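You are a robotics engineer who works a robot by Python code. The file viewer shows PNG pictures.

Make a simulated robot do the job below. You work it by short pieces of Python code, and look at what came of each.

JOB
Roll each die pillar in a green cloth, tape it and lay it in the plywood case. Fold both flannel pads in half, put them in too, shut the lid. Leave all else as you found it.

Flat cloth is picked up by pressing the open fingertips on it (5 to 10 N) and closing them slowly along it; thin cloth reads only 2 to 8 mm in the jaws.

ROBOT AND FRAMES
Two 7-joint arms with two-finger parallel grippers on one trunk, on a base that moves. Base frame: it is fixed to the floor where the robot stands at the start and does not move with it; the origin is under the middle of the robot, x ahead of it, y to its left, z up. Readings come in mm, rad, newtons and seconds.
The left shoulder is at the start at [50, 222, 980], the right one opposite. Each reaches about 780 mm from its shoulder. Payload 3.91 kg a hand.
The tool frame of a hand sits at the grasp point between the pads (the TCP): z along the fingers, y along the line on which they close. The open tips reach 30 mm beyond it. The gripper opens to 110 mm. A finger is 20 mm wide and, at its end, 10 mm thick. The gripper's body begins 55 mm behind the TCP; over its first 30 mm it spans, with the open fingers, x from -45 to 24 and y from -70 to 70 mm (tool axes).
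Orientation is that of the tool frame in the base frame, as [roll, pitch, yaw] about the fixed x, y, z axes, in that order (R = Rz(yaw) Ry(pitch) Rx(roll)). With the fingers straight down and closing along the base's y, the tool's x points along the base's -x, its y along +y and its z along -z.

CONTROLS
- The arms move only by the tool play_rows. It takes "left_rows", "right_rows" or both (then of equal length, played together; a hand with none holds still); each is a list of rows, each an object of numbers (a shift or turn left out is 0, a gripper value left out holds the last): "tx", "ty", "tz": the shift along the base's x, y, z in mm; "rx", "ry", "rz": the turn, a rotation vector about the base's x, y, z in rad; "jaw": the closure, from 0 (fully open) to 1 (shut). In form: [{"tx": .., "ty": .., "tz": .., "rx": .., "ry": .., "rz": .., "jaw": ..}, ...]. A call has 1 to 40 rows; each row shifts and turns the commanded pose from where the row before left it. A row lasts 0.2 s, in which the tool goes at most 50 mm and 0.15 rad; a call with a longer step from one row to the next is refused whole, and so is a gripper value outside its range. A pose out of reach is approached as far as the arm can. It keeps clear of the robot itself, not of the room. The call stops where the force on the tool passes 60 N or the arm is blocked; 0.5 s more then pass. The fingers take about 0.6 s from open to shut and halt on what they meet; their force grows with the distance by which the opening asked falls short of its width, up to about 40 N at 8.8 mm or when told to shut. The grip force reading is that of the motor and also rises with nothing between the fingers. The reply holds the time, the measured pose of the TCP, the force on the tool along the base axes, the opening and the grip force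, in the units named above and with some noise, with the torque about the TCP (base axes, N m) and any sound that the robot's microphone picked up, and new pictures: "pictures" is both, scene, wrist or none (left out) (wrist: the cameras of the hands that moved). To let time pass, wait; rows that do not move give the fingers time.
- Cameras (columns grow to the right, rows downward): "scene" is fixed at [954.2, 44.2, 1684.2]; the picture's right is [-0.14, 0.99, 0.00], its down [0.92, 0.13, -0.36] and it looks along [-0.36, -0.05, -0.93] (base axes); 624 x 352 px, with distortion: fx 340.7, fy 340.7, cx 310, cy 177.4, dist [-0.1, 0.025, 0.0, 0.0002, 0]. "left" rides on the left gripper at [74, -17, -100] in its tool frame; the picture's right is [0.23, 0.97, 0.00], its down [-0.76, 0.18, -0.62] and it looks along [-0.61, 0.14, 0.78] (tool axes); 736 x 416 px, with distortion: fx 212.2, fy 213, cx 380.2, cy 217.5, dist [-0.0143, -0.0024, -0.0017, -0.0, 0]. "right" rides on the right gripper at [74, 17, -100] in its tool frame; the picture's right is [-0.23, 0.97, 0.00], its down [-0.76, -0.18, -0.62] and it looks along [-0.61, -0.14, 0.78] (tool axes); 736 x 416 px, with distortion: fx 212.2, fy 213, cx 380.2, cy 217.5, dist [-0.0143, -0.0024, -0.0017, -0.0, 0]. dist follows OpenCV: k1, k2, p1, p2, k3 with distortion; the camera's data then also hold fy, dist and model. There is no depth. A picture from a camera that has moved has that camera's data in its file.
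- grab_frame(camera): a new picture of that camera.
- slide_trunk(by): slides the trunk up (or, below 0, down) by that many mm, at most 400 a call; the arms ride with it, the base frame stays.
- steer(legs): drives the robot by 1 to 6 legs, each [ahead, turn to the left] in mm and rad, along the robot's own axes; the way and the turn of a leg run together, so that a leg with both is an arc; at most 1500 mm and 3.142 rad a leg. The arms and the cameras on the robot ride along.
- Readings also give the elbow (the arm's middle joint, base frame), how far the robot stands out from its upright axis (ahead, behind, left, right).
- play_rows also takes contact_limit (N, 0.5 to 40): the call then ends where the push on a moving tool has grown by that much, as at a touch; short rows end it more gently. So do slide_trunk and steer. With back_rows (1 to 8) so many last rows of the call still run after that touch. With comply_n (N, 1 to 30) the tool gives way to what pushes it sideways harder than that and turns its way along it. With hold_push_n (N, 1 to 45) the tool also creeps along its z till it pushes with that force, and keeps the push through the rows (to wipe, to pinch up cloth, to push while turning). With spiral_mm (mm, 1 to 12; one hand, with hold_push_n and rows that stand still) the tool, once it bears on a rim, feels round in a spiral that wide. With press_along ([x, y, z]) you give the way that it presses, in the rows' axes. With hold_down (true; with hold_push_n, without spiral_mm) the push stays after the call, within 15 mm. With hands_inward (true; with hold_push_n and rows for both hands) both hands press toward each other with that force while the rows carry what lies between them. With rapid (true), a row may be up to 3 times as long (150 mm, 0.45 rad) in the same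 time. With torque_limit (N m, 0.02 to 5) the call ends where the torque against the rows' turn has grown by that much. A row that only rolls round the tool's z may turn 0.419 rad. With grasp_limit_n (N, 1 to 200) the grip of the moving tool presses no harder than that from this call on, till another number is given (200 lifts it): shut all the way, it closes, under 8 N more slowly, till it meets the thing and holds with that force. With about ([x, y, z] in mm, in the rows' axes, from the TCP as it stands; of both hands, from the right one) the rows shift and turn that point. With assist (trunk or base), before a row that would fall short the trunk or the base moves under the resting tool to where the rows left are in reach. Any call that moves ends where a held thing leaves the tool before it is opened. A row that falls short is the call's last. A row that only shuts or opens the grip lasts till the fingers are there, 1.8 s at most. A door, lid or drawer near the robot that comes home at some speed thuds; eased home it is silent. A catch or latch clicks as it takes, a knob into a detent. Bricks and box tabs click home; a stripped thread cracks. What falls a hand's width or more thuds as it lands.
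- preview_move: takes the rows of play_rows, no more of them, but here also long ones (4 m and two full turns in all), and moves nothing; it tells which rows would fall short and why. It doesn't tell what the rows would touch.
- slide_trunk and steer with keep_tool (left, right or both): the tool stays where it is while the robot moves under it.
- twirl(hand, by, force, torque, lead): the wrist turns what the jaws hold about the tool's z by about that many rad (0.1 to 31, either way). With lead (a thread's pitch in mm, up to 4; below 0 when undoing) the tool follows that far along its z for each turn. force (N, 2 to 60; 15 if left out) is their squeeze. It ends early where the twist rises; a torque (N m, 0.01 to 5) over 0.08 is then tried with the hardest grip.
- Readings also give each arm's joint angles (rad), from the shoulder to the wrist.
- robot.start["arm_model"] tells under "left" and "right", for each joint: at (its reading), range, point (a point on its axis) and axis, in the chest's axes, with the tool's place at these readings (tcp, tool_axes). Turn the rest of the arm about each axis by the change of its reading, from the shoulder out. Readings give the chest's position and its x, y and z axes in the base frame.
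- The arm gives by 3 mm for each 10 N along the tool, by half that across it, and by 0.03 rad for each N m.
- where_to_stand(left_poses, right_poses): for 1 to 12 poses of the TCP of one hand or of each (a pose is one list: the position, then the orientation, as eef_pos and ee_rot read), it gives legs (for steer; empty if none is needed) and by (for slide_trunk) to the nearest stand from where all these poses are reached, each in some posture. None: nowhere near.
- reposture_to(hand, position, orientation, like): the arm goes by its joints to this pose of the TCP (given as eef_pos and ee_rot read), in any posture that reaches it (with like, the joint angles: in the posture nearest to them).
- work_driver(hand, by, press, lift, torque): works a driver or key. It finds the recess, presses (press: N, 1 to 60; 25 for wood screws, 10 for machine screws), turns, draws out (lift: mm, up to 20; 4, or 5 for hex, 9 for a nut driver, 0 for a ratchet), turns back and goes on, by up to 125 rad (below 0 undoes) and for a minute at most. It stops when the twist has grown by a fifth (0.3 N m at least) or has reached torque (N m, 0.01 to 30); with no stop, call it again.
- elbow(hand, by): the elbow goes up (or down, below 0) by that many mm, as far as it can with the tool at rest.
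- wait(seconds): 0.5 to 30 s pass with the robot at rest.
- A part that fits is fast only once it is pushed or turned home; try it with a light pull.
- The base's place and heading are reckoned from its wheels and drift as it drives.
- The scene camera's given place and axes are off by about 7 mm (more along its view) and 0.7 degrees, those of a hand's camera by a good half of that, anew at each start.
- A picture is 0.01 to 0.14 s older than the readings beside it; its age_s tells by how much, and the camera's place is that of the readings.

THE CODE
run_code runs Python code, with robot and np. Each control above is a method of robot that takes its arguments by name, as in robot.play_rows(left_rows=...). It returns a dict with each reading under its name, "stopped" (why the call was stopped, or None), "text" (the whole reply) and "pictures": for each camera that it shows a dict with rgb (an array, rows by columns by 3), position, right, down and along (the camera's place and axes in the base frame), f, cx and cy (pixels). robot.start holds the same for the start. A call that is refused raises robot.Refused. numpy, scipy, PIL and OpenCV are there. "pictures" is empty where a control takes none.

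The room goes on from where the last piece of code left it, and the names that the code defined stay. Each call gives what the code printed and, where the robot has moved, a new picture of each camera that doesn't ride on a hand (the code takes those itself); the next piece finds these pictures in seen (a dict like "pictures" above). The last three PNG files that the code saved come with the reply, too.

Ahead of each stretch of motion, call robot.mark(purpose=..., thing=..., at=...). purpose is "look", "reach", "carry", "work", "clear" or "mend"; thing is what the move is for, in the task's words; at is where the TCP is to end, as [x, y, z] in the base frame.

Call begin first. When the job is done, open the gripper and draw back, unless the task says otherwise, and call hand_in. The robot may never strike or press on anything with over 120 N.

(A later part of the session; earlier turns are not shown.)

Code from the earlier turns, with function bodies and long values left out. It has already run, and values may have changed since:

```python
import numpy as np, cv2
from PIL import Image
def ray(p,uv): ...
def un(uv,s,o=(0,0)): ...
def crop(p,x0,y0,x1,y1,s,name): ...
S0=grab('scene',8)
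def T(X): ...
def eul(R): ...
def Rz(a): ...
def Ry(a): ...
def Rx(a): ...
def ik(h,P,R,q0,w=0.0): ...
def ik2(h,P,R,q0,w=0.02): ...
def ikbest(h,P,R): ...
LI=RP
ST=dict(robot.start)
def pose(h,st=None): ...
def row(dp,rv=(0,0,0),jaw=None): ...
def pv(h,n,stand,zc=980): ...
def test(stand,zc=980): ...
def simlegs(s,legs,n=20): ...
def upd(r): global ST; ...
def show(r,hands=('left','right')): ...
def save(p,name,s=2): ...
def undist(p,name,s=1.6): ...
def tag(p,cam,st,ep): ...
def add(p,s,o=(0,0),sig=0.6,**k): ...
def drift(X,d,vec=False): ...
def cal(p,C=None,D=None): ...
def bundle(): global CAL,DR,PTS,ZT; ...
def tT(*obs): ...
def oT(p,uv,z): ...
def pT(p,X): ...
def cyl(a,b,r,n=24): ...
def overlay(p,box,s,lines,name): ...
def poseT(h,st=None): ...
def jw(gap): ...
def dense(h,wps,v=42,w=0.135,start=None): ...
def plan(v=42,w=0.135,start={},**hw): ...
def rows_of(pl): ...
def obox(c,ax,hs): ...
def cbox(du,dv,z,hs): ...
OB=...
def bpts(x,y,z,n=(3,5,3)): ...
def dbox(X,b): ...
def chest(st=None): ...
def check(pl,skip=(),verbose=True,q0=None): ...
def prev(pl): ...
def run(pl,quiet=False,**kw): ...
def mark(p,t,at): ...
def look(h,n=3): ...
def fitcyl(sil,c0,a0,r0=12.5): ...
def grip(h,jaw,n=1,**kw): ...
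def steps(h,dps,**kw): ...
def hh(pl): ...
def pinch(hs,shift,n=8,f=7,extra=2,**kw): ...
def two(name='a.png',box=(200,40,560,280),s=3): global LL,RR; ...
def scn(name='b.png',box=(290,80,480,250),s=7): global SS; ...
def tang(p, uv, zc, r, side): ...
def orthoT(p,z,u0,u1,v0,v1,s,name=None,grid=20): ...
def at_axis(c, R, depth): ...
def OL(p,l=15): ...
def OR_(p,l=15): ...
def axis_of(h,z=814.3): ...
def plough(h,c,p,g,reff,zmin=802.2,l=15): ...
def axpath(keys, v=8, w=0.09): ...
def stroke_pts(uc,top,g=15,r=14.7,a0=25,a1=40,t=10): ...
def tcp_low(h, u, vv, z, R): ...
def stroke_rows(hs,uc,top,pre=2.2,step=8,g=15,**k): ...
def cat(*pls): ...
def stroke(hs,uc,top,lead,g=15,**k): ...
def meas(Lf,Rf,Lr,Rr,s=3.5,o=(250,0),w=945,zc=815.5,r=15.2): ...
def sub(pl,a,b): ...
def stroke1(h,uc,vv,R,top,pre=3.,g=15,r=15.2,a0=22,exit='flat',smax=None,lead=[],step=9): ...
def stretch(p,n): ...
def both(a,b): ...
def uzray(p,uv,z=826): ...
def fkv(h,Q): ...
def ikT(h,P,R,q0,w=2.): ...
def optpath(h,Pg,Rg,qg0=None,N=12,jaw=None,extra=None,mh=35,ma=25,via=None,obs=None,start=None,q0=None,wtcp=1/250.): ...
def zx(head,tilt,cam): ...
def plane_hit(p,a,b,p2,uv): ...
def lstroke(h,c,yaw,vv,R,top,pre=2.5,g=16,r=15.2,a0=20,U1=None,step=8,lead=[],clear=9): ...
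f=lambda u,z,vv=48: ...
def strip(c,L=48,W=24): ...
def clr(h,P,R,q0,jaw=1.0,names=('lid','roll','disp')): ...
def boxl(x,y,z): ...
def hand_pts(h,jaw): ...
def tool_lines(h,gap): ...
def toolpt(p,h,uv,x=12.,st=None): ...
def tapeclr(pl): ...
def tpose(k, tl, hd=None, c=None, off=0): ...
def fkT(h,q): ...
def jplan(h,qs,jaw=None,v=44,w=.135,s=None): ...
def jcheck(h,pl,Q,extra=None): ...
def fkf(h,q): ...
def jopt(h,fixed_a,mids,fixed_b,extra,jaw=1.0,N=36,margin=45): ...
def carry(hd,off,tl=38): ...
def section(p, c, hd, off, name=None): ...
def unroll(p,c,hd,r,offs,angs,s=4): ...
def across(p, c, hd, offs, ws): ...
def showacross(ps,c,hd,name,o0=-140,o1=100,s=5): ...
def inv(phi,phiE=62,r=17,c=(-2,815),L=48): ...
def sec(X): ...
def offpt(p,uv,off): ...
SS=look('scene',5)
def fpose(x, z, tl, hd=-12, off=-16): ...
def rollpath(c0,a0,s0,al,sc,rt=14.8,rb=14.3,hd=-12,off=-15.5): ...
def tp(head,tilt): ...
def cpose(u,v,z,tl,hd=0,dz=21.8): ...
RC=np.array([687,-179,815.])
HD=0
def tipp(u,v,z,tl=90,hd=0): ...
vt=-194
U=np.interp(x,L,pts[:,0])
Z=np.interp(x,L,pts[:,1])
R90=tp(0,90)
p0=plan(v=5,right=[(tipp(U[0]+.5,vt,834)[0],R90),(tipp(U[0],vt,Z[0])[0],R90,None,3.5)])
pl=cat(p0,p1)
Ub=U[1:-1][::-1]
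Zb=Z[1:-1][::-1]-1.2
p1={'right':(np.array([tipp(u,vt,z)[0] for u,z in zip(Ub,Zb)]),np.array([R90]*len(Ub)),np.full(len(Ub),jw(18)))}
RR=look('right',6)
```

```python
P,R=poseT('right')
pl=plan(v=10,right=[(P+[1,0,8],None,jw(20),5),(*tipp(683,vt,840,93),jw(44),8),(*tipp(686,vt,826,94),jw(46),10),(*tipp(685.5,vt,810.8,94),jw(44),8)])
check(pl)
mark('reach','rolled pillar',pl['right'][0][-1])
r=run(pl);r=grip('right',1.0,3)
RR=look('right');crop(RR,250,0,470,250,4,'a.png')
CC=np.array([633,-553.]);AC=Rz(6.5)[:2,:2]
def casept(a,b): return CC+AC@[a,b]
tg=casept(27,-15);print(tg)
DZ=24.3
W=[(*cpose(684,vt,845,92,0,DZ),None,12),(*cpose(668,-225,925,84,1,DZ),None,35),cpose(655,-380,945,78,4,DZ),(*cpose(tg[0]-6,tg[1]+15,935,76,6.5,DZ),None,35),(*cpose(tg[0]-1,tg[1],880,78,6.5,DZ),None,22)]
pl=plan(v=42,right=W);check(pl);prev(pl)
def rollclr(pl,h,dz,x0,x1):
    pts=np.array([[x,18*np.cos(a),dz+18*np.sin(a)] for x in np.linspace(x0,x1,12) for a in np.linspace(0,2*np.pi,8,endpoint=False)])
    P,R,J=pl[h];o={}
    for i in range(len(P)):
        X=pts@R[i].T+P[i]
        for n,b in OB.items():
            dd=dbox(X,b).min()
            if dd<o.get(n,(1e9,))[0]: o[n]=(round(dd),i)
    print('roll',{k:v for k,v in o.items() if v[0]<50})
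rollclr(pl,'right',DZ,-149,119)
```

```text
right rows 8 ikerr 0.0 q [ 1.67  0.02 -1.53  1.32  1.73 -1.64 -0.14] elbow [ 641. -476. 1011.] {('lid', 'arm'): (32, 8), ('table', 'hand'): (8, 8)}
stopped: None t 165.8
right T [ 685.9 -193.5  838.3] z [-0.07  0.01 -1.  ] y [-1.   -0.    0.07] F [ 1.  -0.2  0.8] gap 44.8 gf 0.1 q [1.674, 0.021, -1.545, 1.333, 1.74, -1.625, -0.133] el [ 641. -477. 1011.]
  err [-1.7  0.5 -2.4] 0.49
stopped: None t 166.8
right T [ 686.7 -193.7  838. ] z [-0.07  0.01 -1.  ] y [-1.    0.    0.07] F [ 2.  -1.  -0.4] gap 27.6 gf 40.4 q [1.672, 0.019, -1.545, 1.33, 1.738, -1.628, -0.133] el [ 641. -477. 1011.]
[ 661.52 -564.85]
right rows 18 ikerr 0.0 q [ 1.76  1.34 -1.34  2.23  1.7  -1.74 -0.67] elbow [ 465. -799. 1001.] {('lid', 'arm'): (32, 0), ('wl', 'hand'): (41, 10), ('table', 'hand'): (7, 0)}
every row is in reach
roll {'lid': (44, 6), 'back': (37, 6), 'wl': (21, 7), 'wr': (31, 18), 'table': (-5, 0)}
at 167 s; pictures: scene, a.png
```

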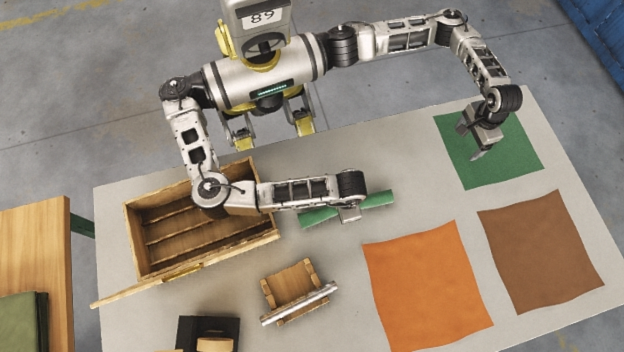

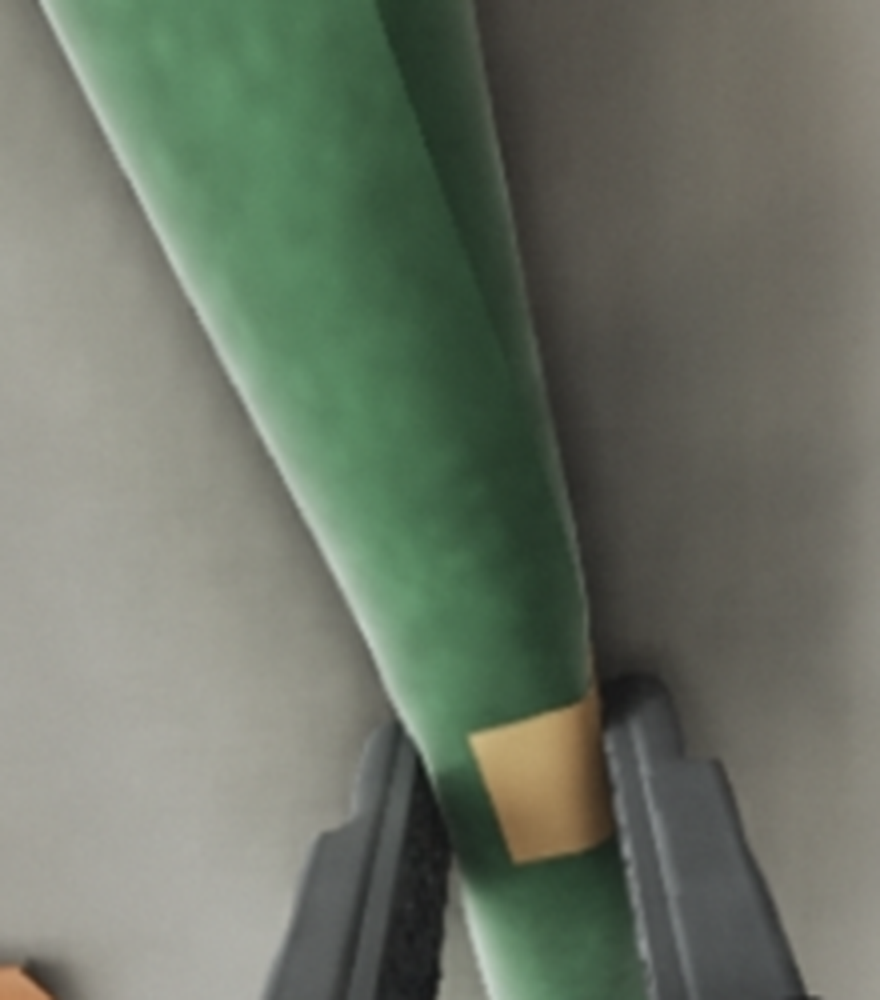

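```python
DZ=23.6
W=[(*cpose(684,vt,848,92,0,DZ),None,12),(*cpose(668,-222,932,85,1,DZ),None,35),cpose(655,-380,950,79,4,DZ),(*cpose(tg[0]-6,tg[1]+12,938,78,6.5,DZ),None,35),(*cpose(tg[0]-1,tg[1],862,84,6.5,DZ),None,22)]
pl=plan(v=42,right=W);check(pl);rollclr(pl,'right',DZ,-149,119)
mark('carry','rolled pillar',cpose(*tg,824,84,6.5,DZ)[0])
r=run(pl)
RR=look('right',4);Image.fromarray(RR['rgb']).resize((1472,832),Image.LANCZOS).save('a.png');scn('b.png',(110,145,290,295),7)
```

```text
right rows 19 ikerr 0.0 q [ 1.71  1.3  -1.37  2.18  1.72 -1.76 -0.68] elbow [ 477. -794.  998.] {('lid', 'hand'): (31, 19), ('lid', 'arm'): (32, 0), ('table', 'hand'): (7, 0)}
roll {'lid': (46, 7), 'back': (42, 7), 'wl': (26, 7), 'wr': (31, 19), 'table': (-5, 0)}
stopped: None t 171.2
right T [ 658.  -566.   884.7] z [ 0.1   0.01 -0.99] y [-0.99 -0.12 -0.1 ] F [ 0.8  0.9 -6.5] gap 27.6 gf 39.7 q [1.747, 1.304, -1.41, 2.176, 1.716, -1.756, -0.684] el [ 476. -794. 1000.]
  err [-0.1 -0.9 -0.8] 0.52
at 171 s; pictures: scene, a.png, b.png
```

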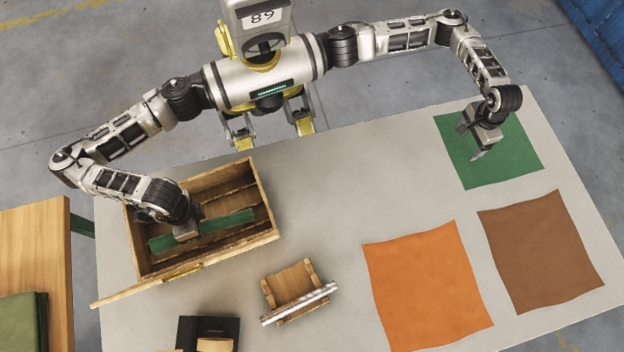

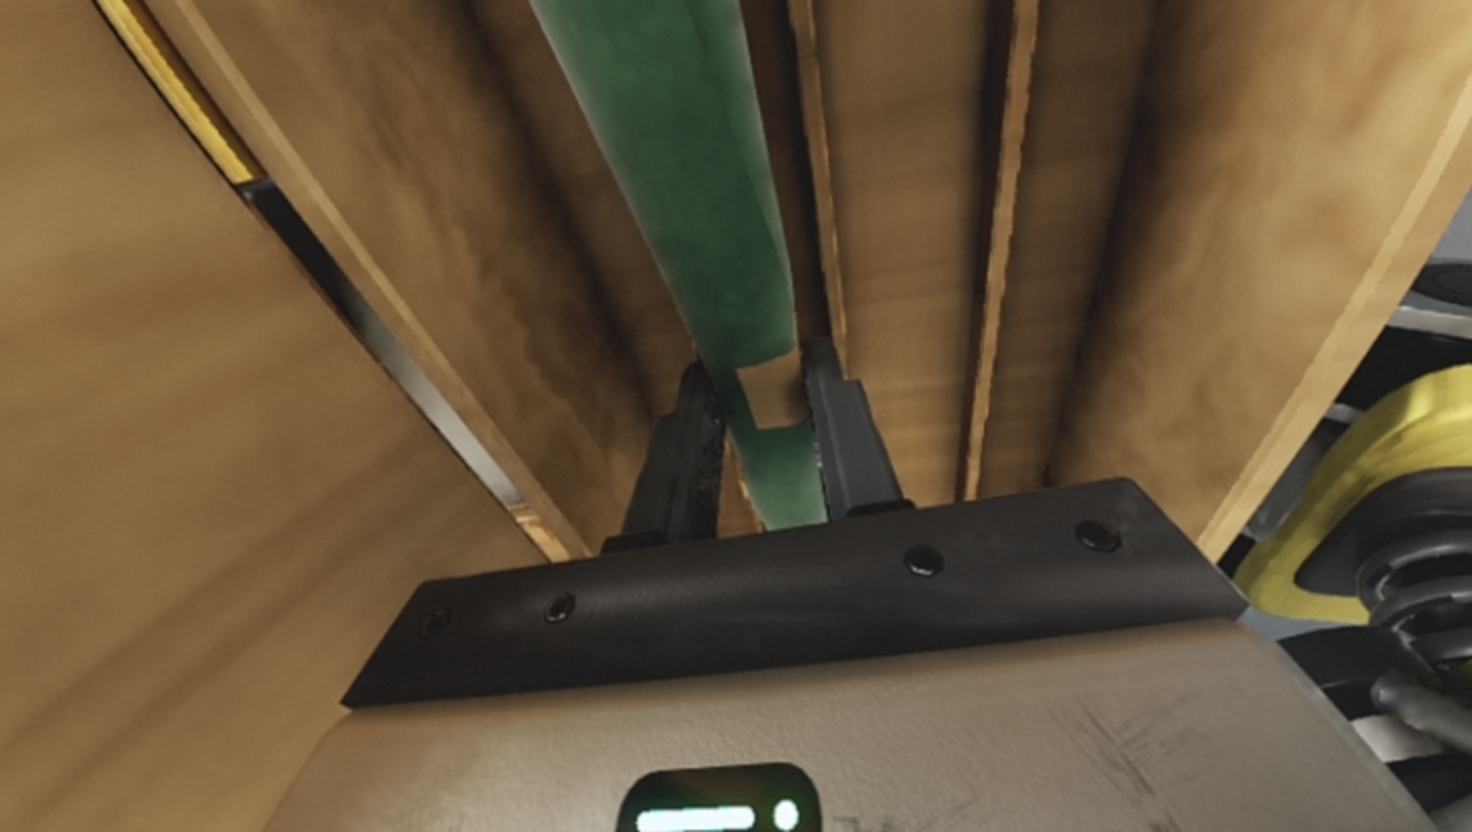

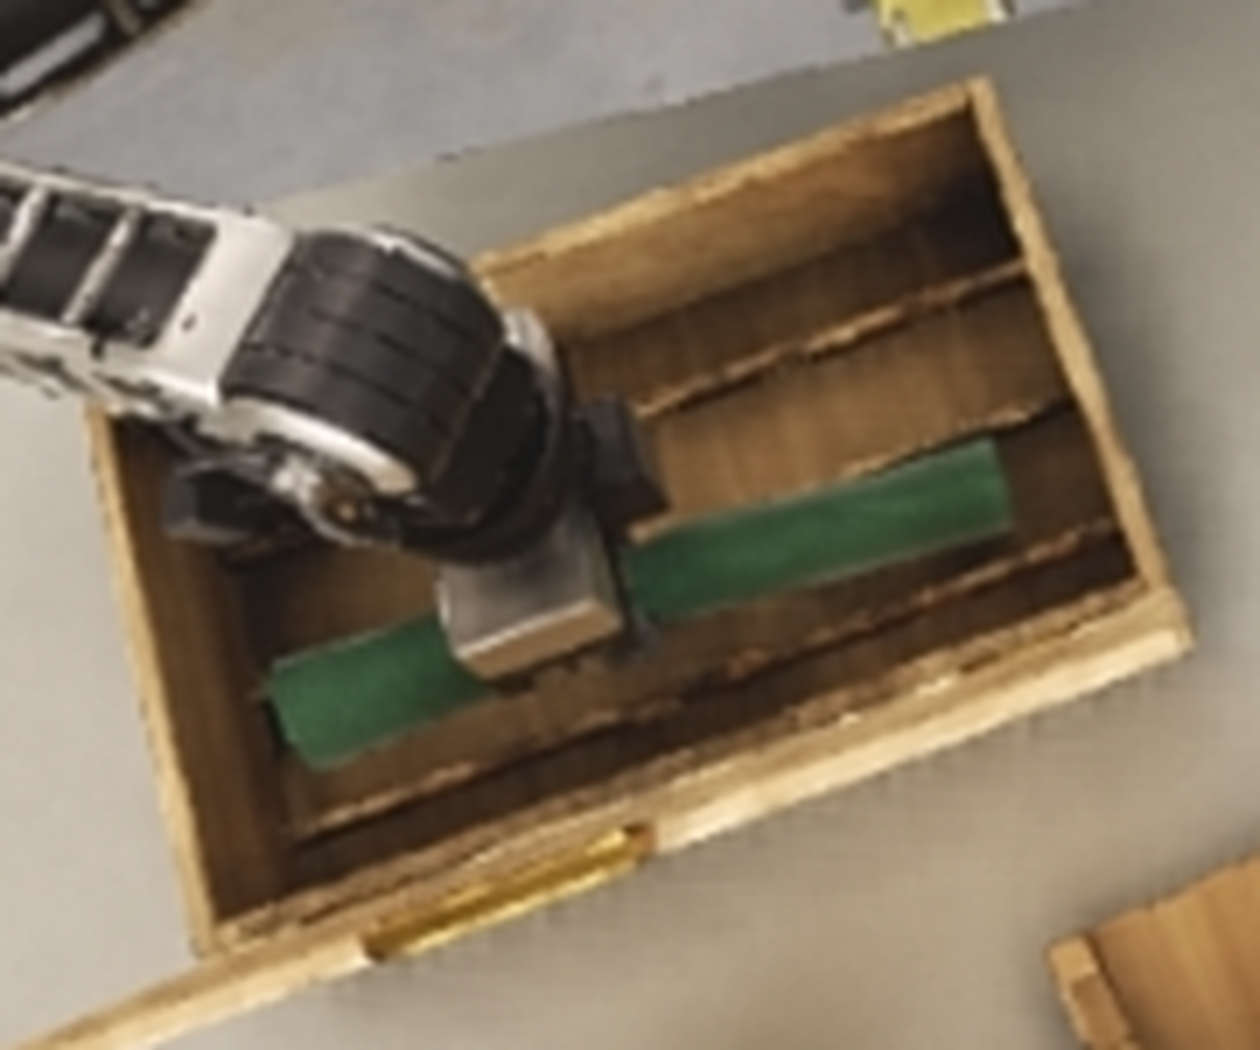

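```python
R8=RR
def cs(X): return np.r_[AC.T@(np.array(X)[:2]-CC),X[2]].round(1)
for nm,uv in (('mid rib',(803,10)),('mid rib',(839,340)),('near rib',(1027,10)),('near rib',(975,470))):
    print(nm,[cs(oT(RR,un(uv,2,(0,0)),z)) for z in (815,820,825)])
for nm,uv in (('front rim in',(1450,130)),('front rim in',(1200,540)),('front rim out',(1460,195)),('back rim in',(190,10)),('back rim in',(590,545))):
    print(nm,[cs(oT(RR,un(uv,2,(0,0)),z)) for z in (890,895,900)])
for nm,uv in (('mid rib',(650,550)),('near rib',(700,385)),('far rib',(700,680))):
    print(nm,[cs(oT(S0,un(uv,7,(110,145)),z)) for z in (815,820,825)])
for nm,uv in (('front rim in',(600,232)),('front rim out',(600,208)),('back rim in',(700,742))):
    print(nm,[cs(oT(S0,un(uv,7,(110,145)),z)) for z in (890,895,900)])
```

```text
mid rib [array([  -0.6, -105.7,  815. ]), array([  -0.6, -105.1,  820. ]), array([  -0.6, -104.6,  825. ])]
mid rib [array([  0. ,  -4.5, 815. ]), array([  0.,  -7., 820.]), array([ -0. ,  -9.5, 825. ])]
near rib [array([-59.6, -92.8, 815. ]), array([-57.8, -92.6, 820. ]), array([-56.1, -92.4, 825. ])]
near rib [array([-59.9,  77.9, 815. ]), array([-58.2,  72.9, 820. ]), array([-56.4,  67.9, 825. ])]
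front rim in [array([-101.7,  -63.3,  890. ]), array([-96.1, -64.6, 895. ]), array([-90.5, -65.9, 900. ])]
front rim in [array([-100.6,   40.9,  890. ]), array([-95.1,  33.8, 895. ]), array([-89.6,  26.8, 900. ])]
front rim out [array([-109.4,  -52.3,  890. ]), array([-103.4,  -54.2,  895. ]), array([-97.4, -56.1, 900. ])]
back rim in [array([ 103.1, -123.9,  890. ]), array([  97.3, -121.8,  895. ]), array([  91.5, -119.8,  900. ])]
back rim in [array([ 98.4,  25.7, 890. ]), array([ 92.9,  19.4, 895. ]), array([ 87.4,  13.2, 900. ])]
mid rib [array([ -2. ,  -9.2, 815. ]), array([ -0.3,  -8.1, 820. ]), array([  1.4,  -7. , 825. ])]
near rib [array([-58.8,  26.8, 815. ]), array([-56.8,  27.7, 820. ]), array([-54.8,  28.6, 825. ])]
far rib [array([ 53.2,  -4.7, 815. ]), array([ 54.5,  -3.6, 820. ]), array([ 55.9,  -2.5, 825. ])]
front rim in [array([-99.1,  21.1, 890. ]), array([-96.7,  22.1, 895. ]), array([-94.2,  23.1, 900. ])]
front rim out [array([-108.4,   23.5,  890. ]), array([-105.9,   24.5,  895. ]), array([-103.3,   25.5,  900. ])]
back rim in [array([ 94.4,   5.6, 890. ]), array([ 95.7,   6.7, 895. ]), array([ 96.9,   7.8, 900. ])]
at 171 s; pictures: none, as the robot has not moved
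```

```python
tg=casept(28,-15)
pl=plan(v=10,right=[cpose(*tg,832,84,6.5,DZ)])
r=run(pl,quiet=True)
r=steps('right',[[0,0,-3]]*4,contact_limit=6)
P,R=poseT('right');print(cs(P+DZ*R[:,2]))
RR=look('right',4);crop(RR,220,0,520,260,4,'a.png')
```

```text
stopped: stopped in row 4 (right hand): the force on the tool changed by as much as was asked; the commanded pose now lies on the row's line, as far along as the tool got t 173.6
right T [ 660.7 -564.9  852.7] z [ 0.1   0.02 -0.99] y [-0.99 -0.11 -0.1 ] F [-1.  -0.3 -4.2] gap 27.6 gf 39.5 q [1.712, 1.328, -1.494, 2.199, 1.648, -1.651, -0.688] el [ 471. -797.  995.]
[ 28.6 -14.8 829.2]
at 174 s; pictures: scene, a.png
```

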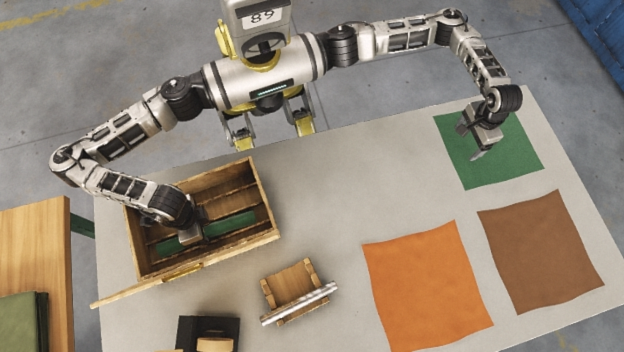

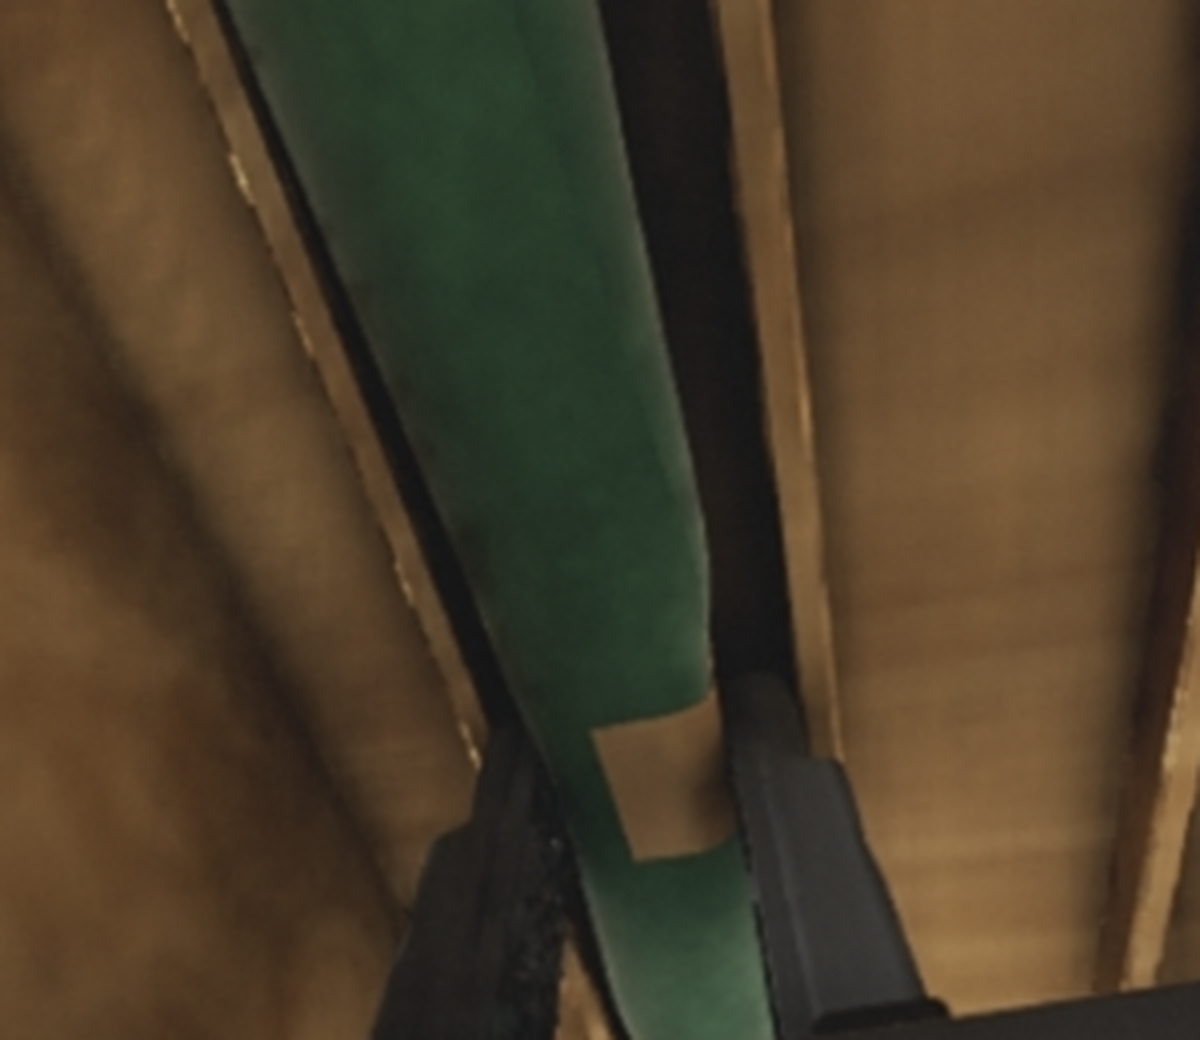

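```python
print('M',T(ST['right_moment']).round(2))
r=steps('right',[[0,0,-1.2]]*2+[[0,0,0]]*2)
P,R=poseT('right');print(cs(P+DZ*R[:,2]),'M',T(ST['right_moment']).round(2))
RR=look('right',4);crop(RR,220,0,520,260,4,'a.png')
for nm,uv in (('mid rib',(745,10)),('mid rib',(820,700)),('far rib',(200,10)),('far rib',(470,720))):
    print(nm,[cs(oT(RR,un(uv,4,(220,0)),z)) for z in (815,820,825)])
```

```text
M [ 0.1  -0.12 -0.05]
stopped: None t 174.5
right T [ 660.4 -564.9  852.5] z [ 0.11  0.02 -0.99] y [-0.99 -0.11 -0.11] F [ 1.9 -1.6 -0.7] gap 27.6 gf 39.2 q [1.71, 1.332, -1.492, 2.206, 1.641, -1.648, -0.684] el [ 470. -798.  995.]
[ 28.5 -14.8 829. ] M [ 0.14 -0.28 -0.05]
mid rib [array([  -0.7, -100.8,  815. ]), array([  -0.7, -100.3,  820. ]), array([ -0.7, -99.8, 825. ])]
mid rib [array([ -0.5, -15.1, 815. ]), array([ -0.5, -17.8, 820. ]), array([ -0.5, -20.6, 825. ])]
far rib [array([  60.6, -116. ,  815. ]), array([  58.3, -114.9,  820. ]), array([  55.9, -113.8,  825. ])]
far rib [array([ 61.5, -21.5, 815. ]), array([ 59.2, -24. , 820. ]), array([ 56.8, -26.5, 825. ])]
at 175 s; pictures: scene, a.png
```

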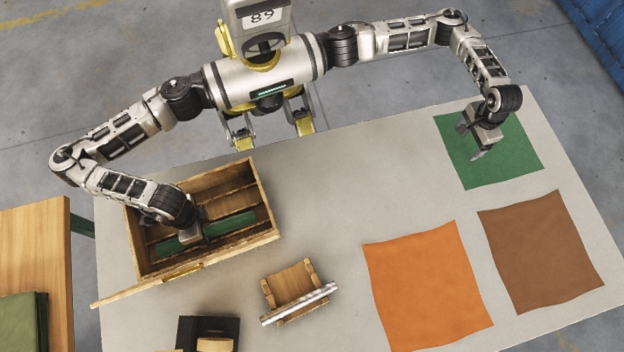

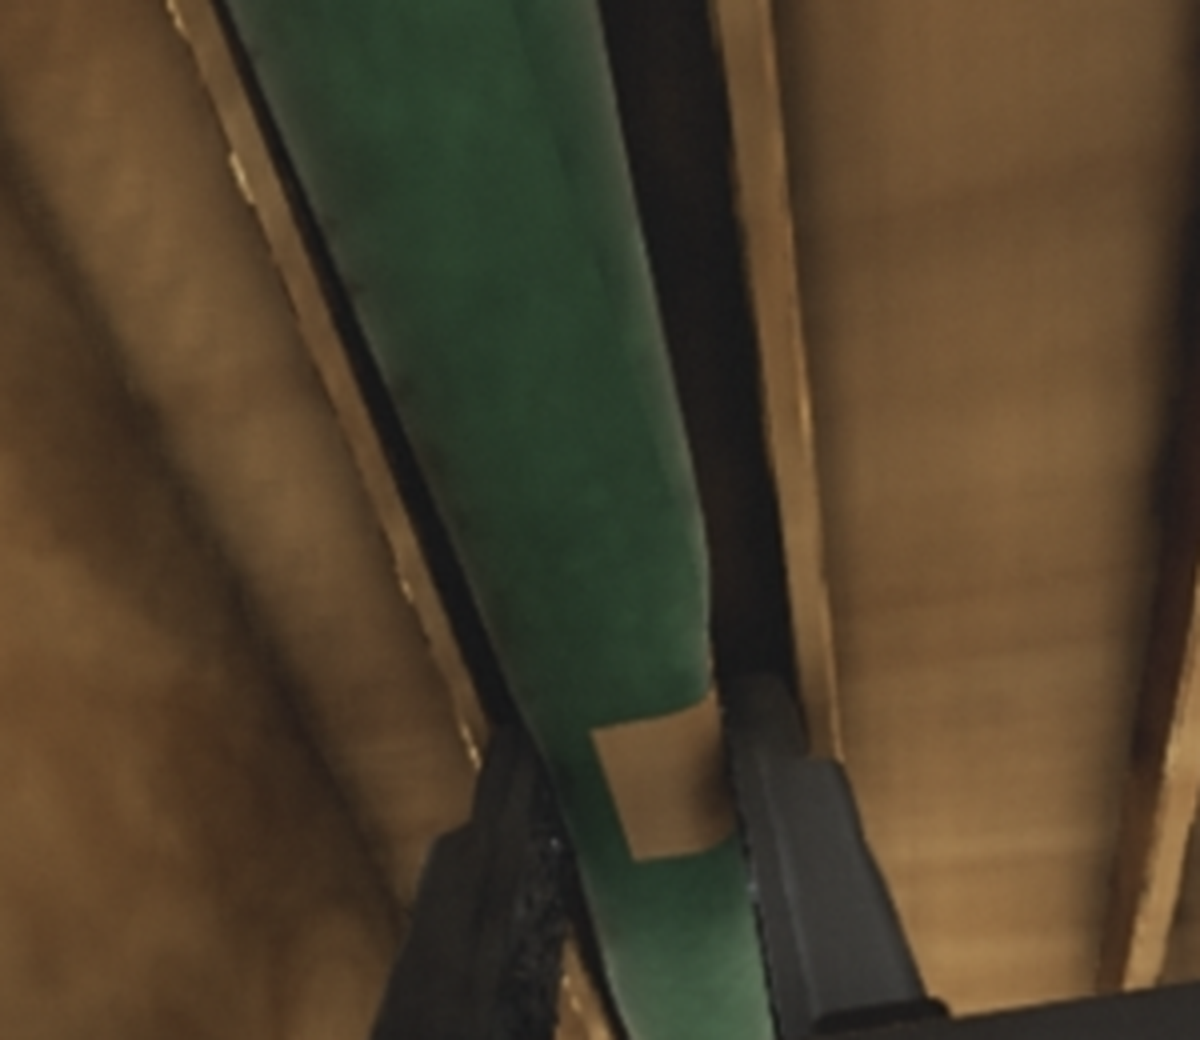

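```python
im=orthoT(R8,814,520,760,-690,-480,5,None)
im=np.clip((im/255.)**.55*300-30,0,255).astype(np.uint8);Image.fromarray(im).save('a.png')
def atwall(p,uv,a):
    q=cal(p);o=cs(T(q['position']));dd=T(ray(q,uv));dd=np.r_[AC.T@dd[:2],dd[2]];return (o+dd*(a-o[0])/dd[0]).round(1)
g=R8['rgb'].astype(float).sum(2)
for y in (10,40,80,120,160,200):
    xs=np.arange(505,600);row_=cv2.GaussianBlur(g,(3,7),0)[y,xs];x=xs[np.argmin(row_)];print(y,x,atwall(R8,(x,y),-96))
for y in (10,40,80,120,160):
    xs=np.arange(215,325);row_=cv2.GaussianBlur(g,(3,7),0)[y,xs];x=xs[np.argmin(row_)];print(y,x,atwall(R8,(x,y),96))
```

```text
10 505 [-96.  -94.7 692. ]
40 572 [-96.  -70.2 810.7]
80 564 [-96.  -49.9 812.3]
120 554 [-96.  -25.5 812.2]
160 544 [-96.    4.3 812.6]
200 532 [-96.   43.7 810.4]
10 236 [  96.  -126.4  815.1]
40 250 [  96.  -111.9  814.4]
80 269 [ 96.  -89.3 813. ]
120 289 [ 96.  -61.5 810. ]
160 304 [ 96.  -29.6 814.4]
at 175 s; pictures: a.png
```

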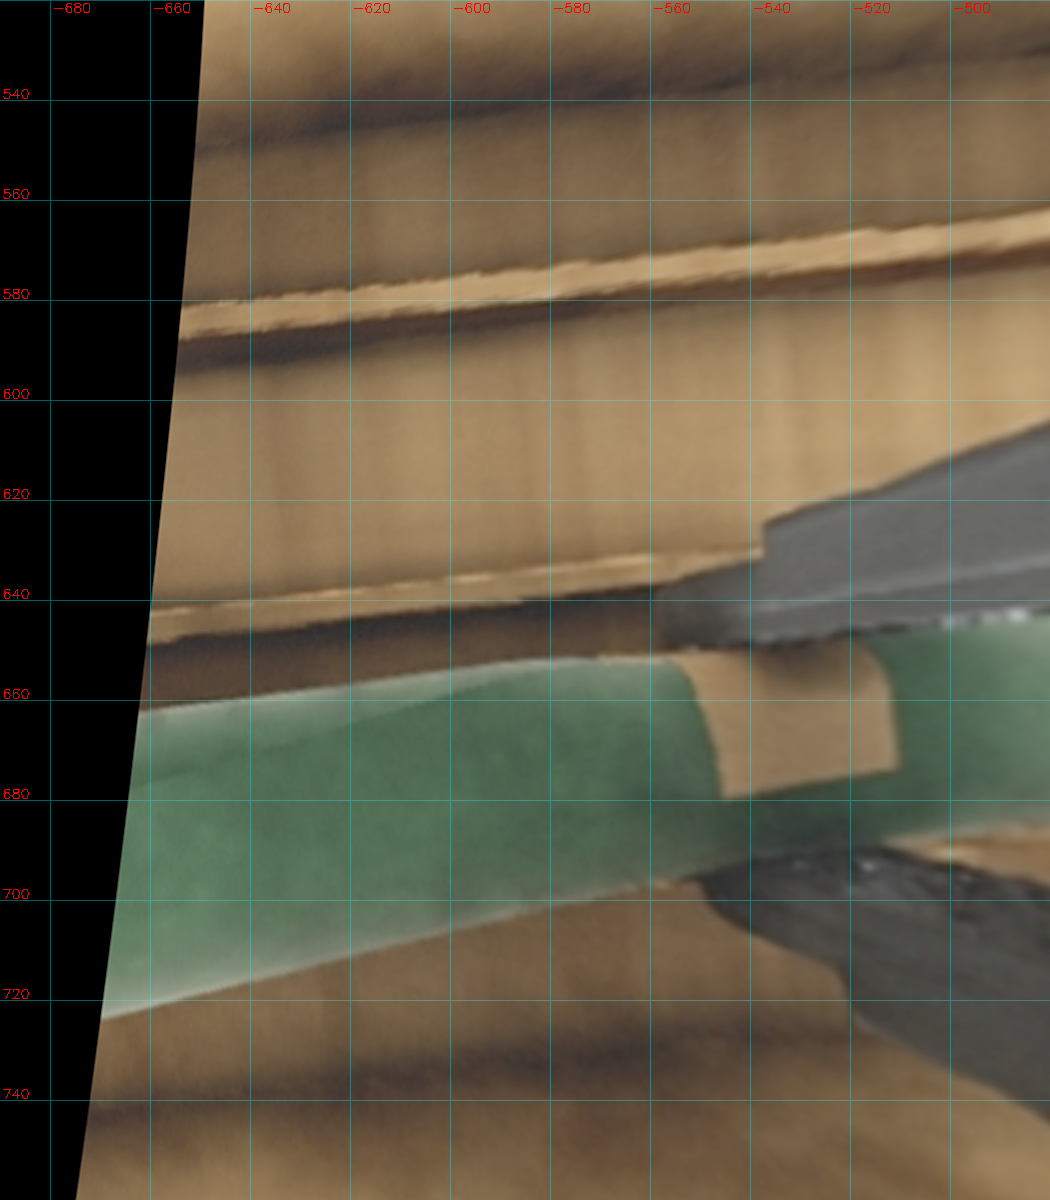

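```python
P,R=poseT('right');zt=R[:,2]
pl=plan(v=30,right=[(P+[0,0,2.5],None,jw(33),1.6),(P-14*zt,None,jw(38),8),(P-60*zt+[-6,2,0],None,None,22),([622,-520,958],tp(5,76),jw(30))])
check(pl)
mark('clear','rolled pillar',pl['right'][0][-1])
r=run(pl)
RR=look('right',4);Image.fromarray(RR['rgb']).resize((1472,832),Image.LANCZOS).save('a.png');scn('b.png',(110,145,290,295),7)
LL=look('left',4)
orthoT(LL,801,440,800,100,480,3,'c.png');
```

```text
right rows 9 ikerr 0.0 q [ 1.96  1.19 -1.32  2.29  1.87 -1.83 -0.4 ] elbow [ 496. -779. 1034.] {('lid', 'hand'): (21, 1), ('front', 'hand'): (43, 0), ('back', 'hand'): (19, 0), ('table', 'hand'): (21, 1)}
stopped: None t 178.2
right T [ 622.4 -519.7  955.2] z [ 0.24  0.02 -0.97] y [-0.97 -0.09 -0.24] F [ 0.9 -0.5  2.6] gap 31.1 gf 0.0 q [1.922, 1.187, -1.281, 2.288, 1.866, -1.843, -0.398] el [ 499. -779. 1030.]
  err [ 0.4  0.3 -2.8] 0.42
at 178 s; pictures: scene, a.png, b.png, c.png
```

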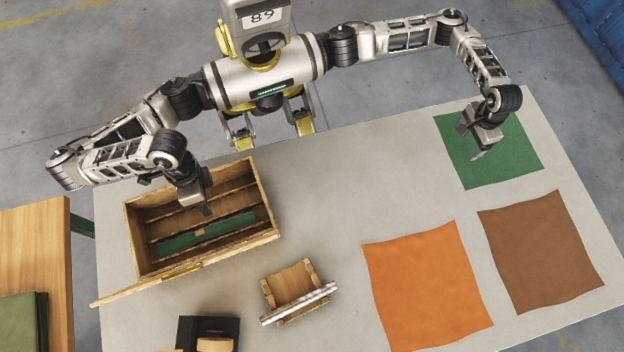

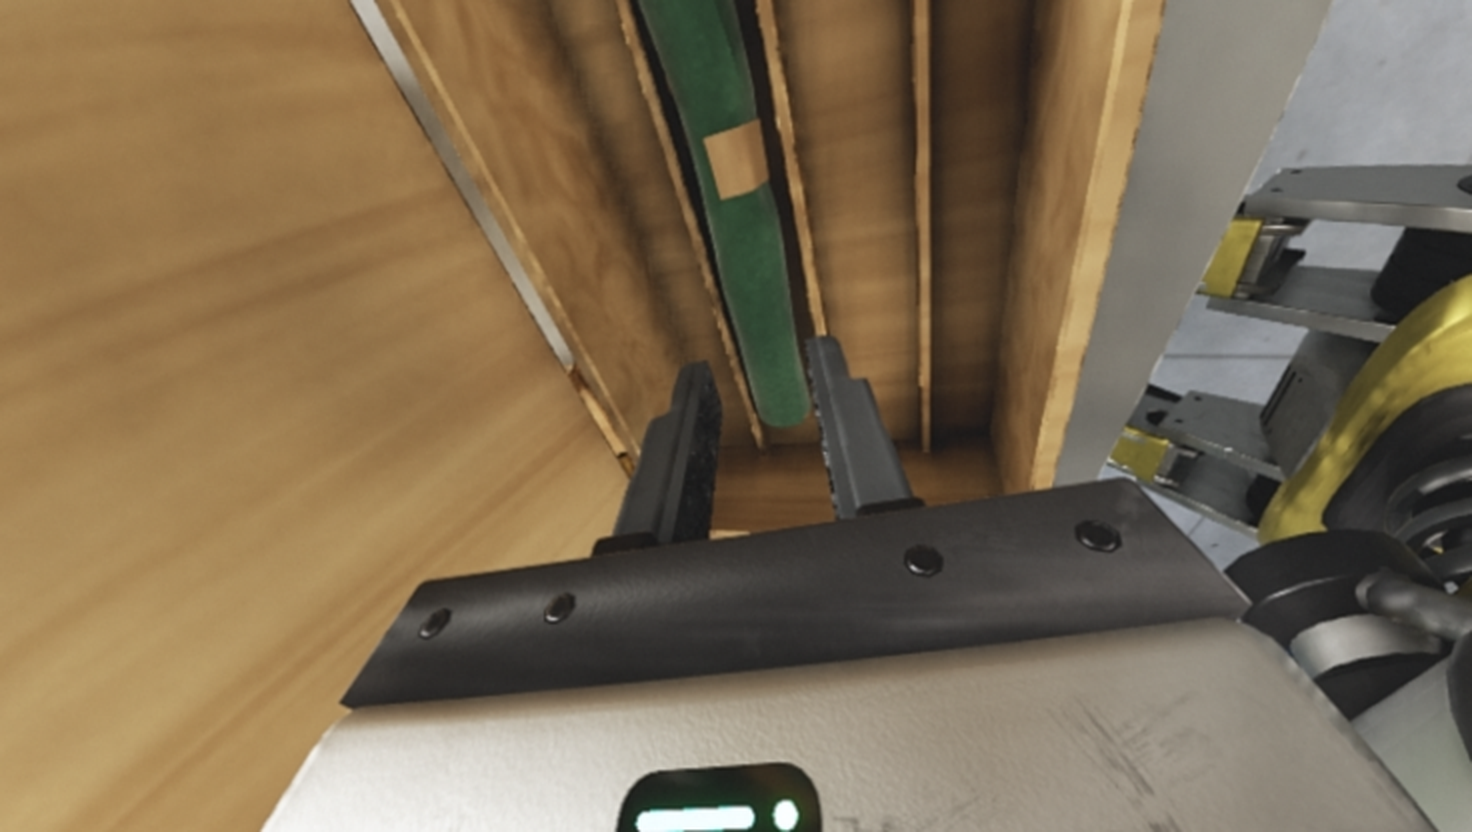

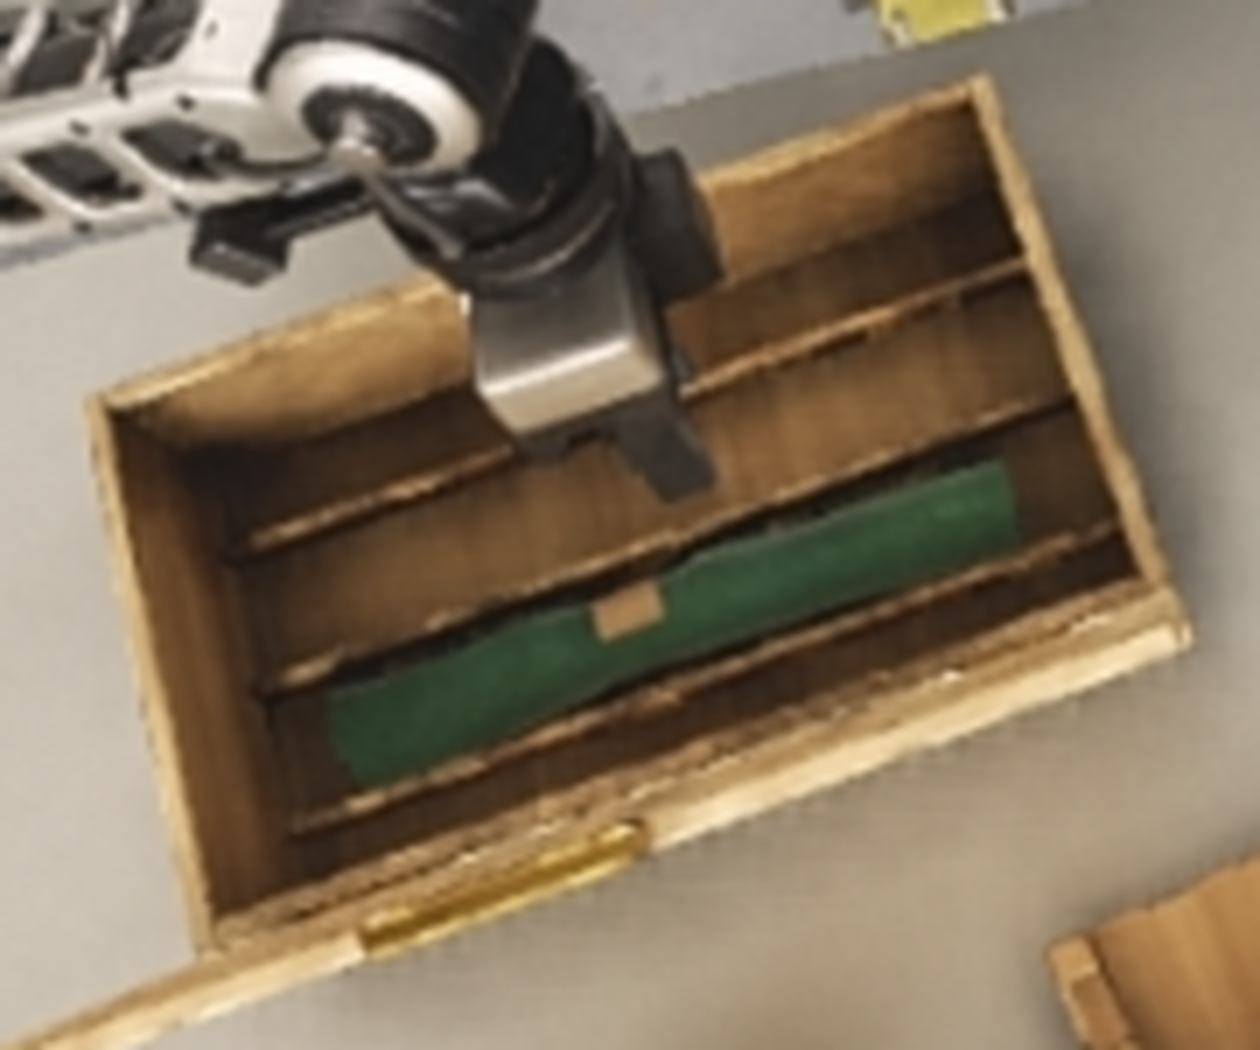

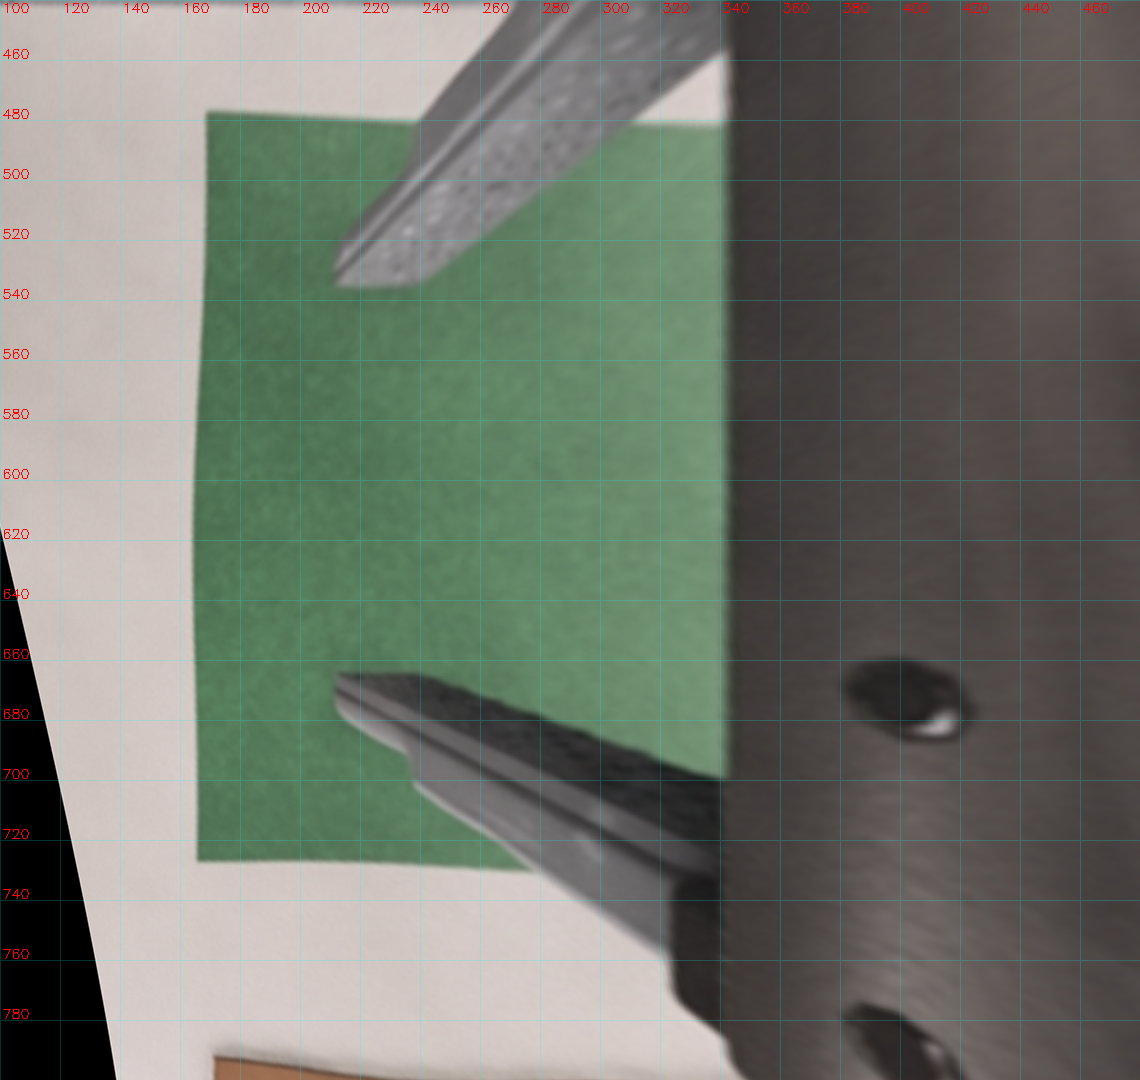

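```python
R90=tp(0,90)
for ue,vc in ((462,-175),(475,-175),(475,-160)):
    pl=plan(v=45,left=[([603,182,850],LI),([603+ue-477,vc-118,832],LI),([ue+20,vc+102,860],LI),([ue+20,vc+102,832],LI)],right=[([600,-480,950],tp(3,85)),([ue+40,vc-170,940],R90),([ue+20,vc-102,860],R90),([ue+20,vc-102,832],R90)])
    print(ue,vc);check(pl)
    prev({'left':pl['left']});prev({'right':pl['right']})
```

```text
462 -175
left rows 25 ikerr 31.4 q [ 2.01  1.12 -1.83  2.46 -1.25  1.55 -0.38] elbow [ 400.  190. 1038.] {('wl', 'hand'): (24, 15), ('table', 'hand'): (2, 25)}
right rows 25 ikerr 0.0 q [ 1.91  0.15 -1.63  2.26  1.83 -1.36  0.62] elbow [ 631. -518. 1077.] {('front', 'hand'): (18, 12), ('wl', 'hand'): (18, 12), ('table', 'hand'): (2, 25)}
left hand would fall short: row 22, 23, 24, 25 (row 22: joint 4 at its end (1 is at the shoulder); short by 20.0 mm and 0.0 rad; the last pose is in reach with the trunk moved by -100.0 mm; with assist the robot looks for a place from which the rows are in reach)
every row is in reach
475 -175
left rows 25 ikerr 22.0 q [ 1.98  1.12 -1.8   2.46 -1.29  1.55 -0.37] elbow [ 402.  190. 1034.] {('wl', 'hand'): (24, 15), ('table', 'hand'): (2, 25)}
right rows 25 ikerr 0.0 q [ 1.88  0.18 -1.62  2.24  1.81 -1.39  0.58] elbow [ 634. -526. 1069.] {('front', 'hand'): (17, 12), ('wl', 'hand'): (17, 12), ('table', 'hand'): (1, 25)}
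left hand would fall short: row 23, 24, 25 (row 23: joint 4 at its end (1 is at the shoulder); short by 18.0 mm and 0.0 rad; the last pose is in reach with the trunk moved by -50.0 mm; with assist the robot looks for a place from which the rows are in reach)
every row is in reach
475 -160
left rows 24 ikerr 21.0 q [ 1.97  1.2  -1.8   2.46 -1.3   1.57 -0.44] elbow [ 383.  198. 1026.] {('wl', 'hand'): (25, 15), ('table', 'hand'): (2, 24)}
right rows 24 ikerr 0.0 q [ 1.88  0.13 -1.63  2.19  1.82 -1.38  0.57] elbow [ 633. -511. 1071.] {('front', 'hand'): (18, 11), ('wl', 'hand'): (18, 11), ('table', 'hand'): (2, 24)}
left hand would fall short: row 22, 23, 24 (row 22: joint 4 at its end (1 is at the shoulder); short by 17.0 mm and 0.0 rad; the last pose is in reach with the trunk moved by -50.0 mm; with assist the robot looks for a place from which the rows are in reach)
every row is in reach
at 178 s; pictures: scene
```

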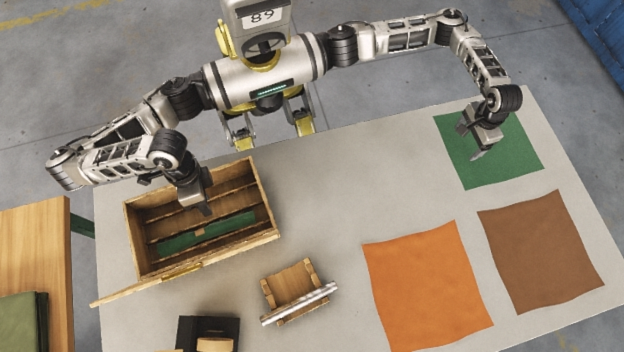

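```python
mark('reach','second green cloth',[603,181,831])
pl=plan(v=18,left=[([603,182,845],LI,jw(106)),([603,181,832.5],LI,None,7)])
r=run(pl)
r=upd(robot.play_rows(left_rows=[{}]*3,hold_push_n=5));show(r,['left'])
P,R=poseT('left')
pl=plan(v=30,left=[(P+[25,-465,0],LI)]);check(pl);hh(pl)
mark('carry','second green cloth',P+[25,-465,0])
r=run(pl,hold_push_n=5)
scn('b.png',(260,90,560,290),5)
```

```text
stopped: None t 179.5
left T [602.9 181.2 832.7] z [-0.  0. -1.] y [-1. -0.  0.] F [ 1.3 -0.1  2.6] gap 106.4 gf 0.1 q [1.929, 1.442, -1.829, 1.744, -1.51, 1.662, -1.388] el [317. 213. 996.]
  err [-0.1  0.2  0.2] 0.17
stopped: None t 180.4
left T [603.  181.1 831. ] z [-0. -0. -1.] y [-1. -0.  0.] F [1.2 0.2 4.3] gap 106.4 gf 0.0 q [1.925, 1.443, -1.829, 1.745, -1.511, 1.656, -1.388] el [317. 213. 996.]
left rows 17 ikerr 0.0 q [ 1.84  0.23 -1.71  1.83 -1.33  1.43 -0.12] elbow [ 573.   -3. 1057.] {('wl', 'hand'): (23, 17), ('table', 'hand'): (0, 0)}
hand-hand [565. 551. 522. 493. 464. 435. 406. 377. 349. 320. 291. 262. 234. 206. 177. 149. 122. 109.]
stopped: None t 184.3
left T [ 627.3 -283.4  830.9] z [-0.  0. -1.] y [-1. -0.  0.] F [ 2.2 -0.1  3.9] gap 106.4 gf 0.1 q [1.765, 0.237, -1.634, 1.831, -1.393, 1.51, -0.103] el [ 577.    0. 1036.]
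  err [-0.7  0.5 -0.1] 0.22
at 184 s; pictures: scene, b.png
```

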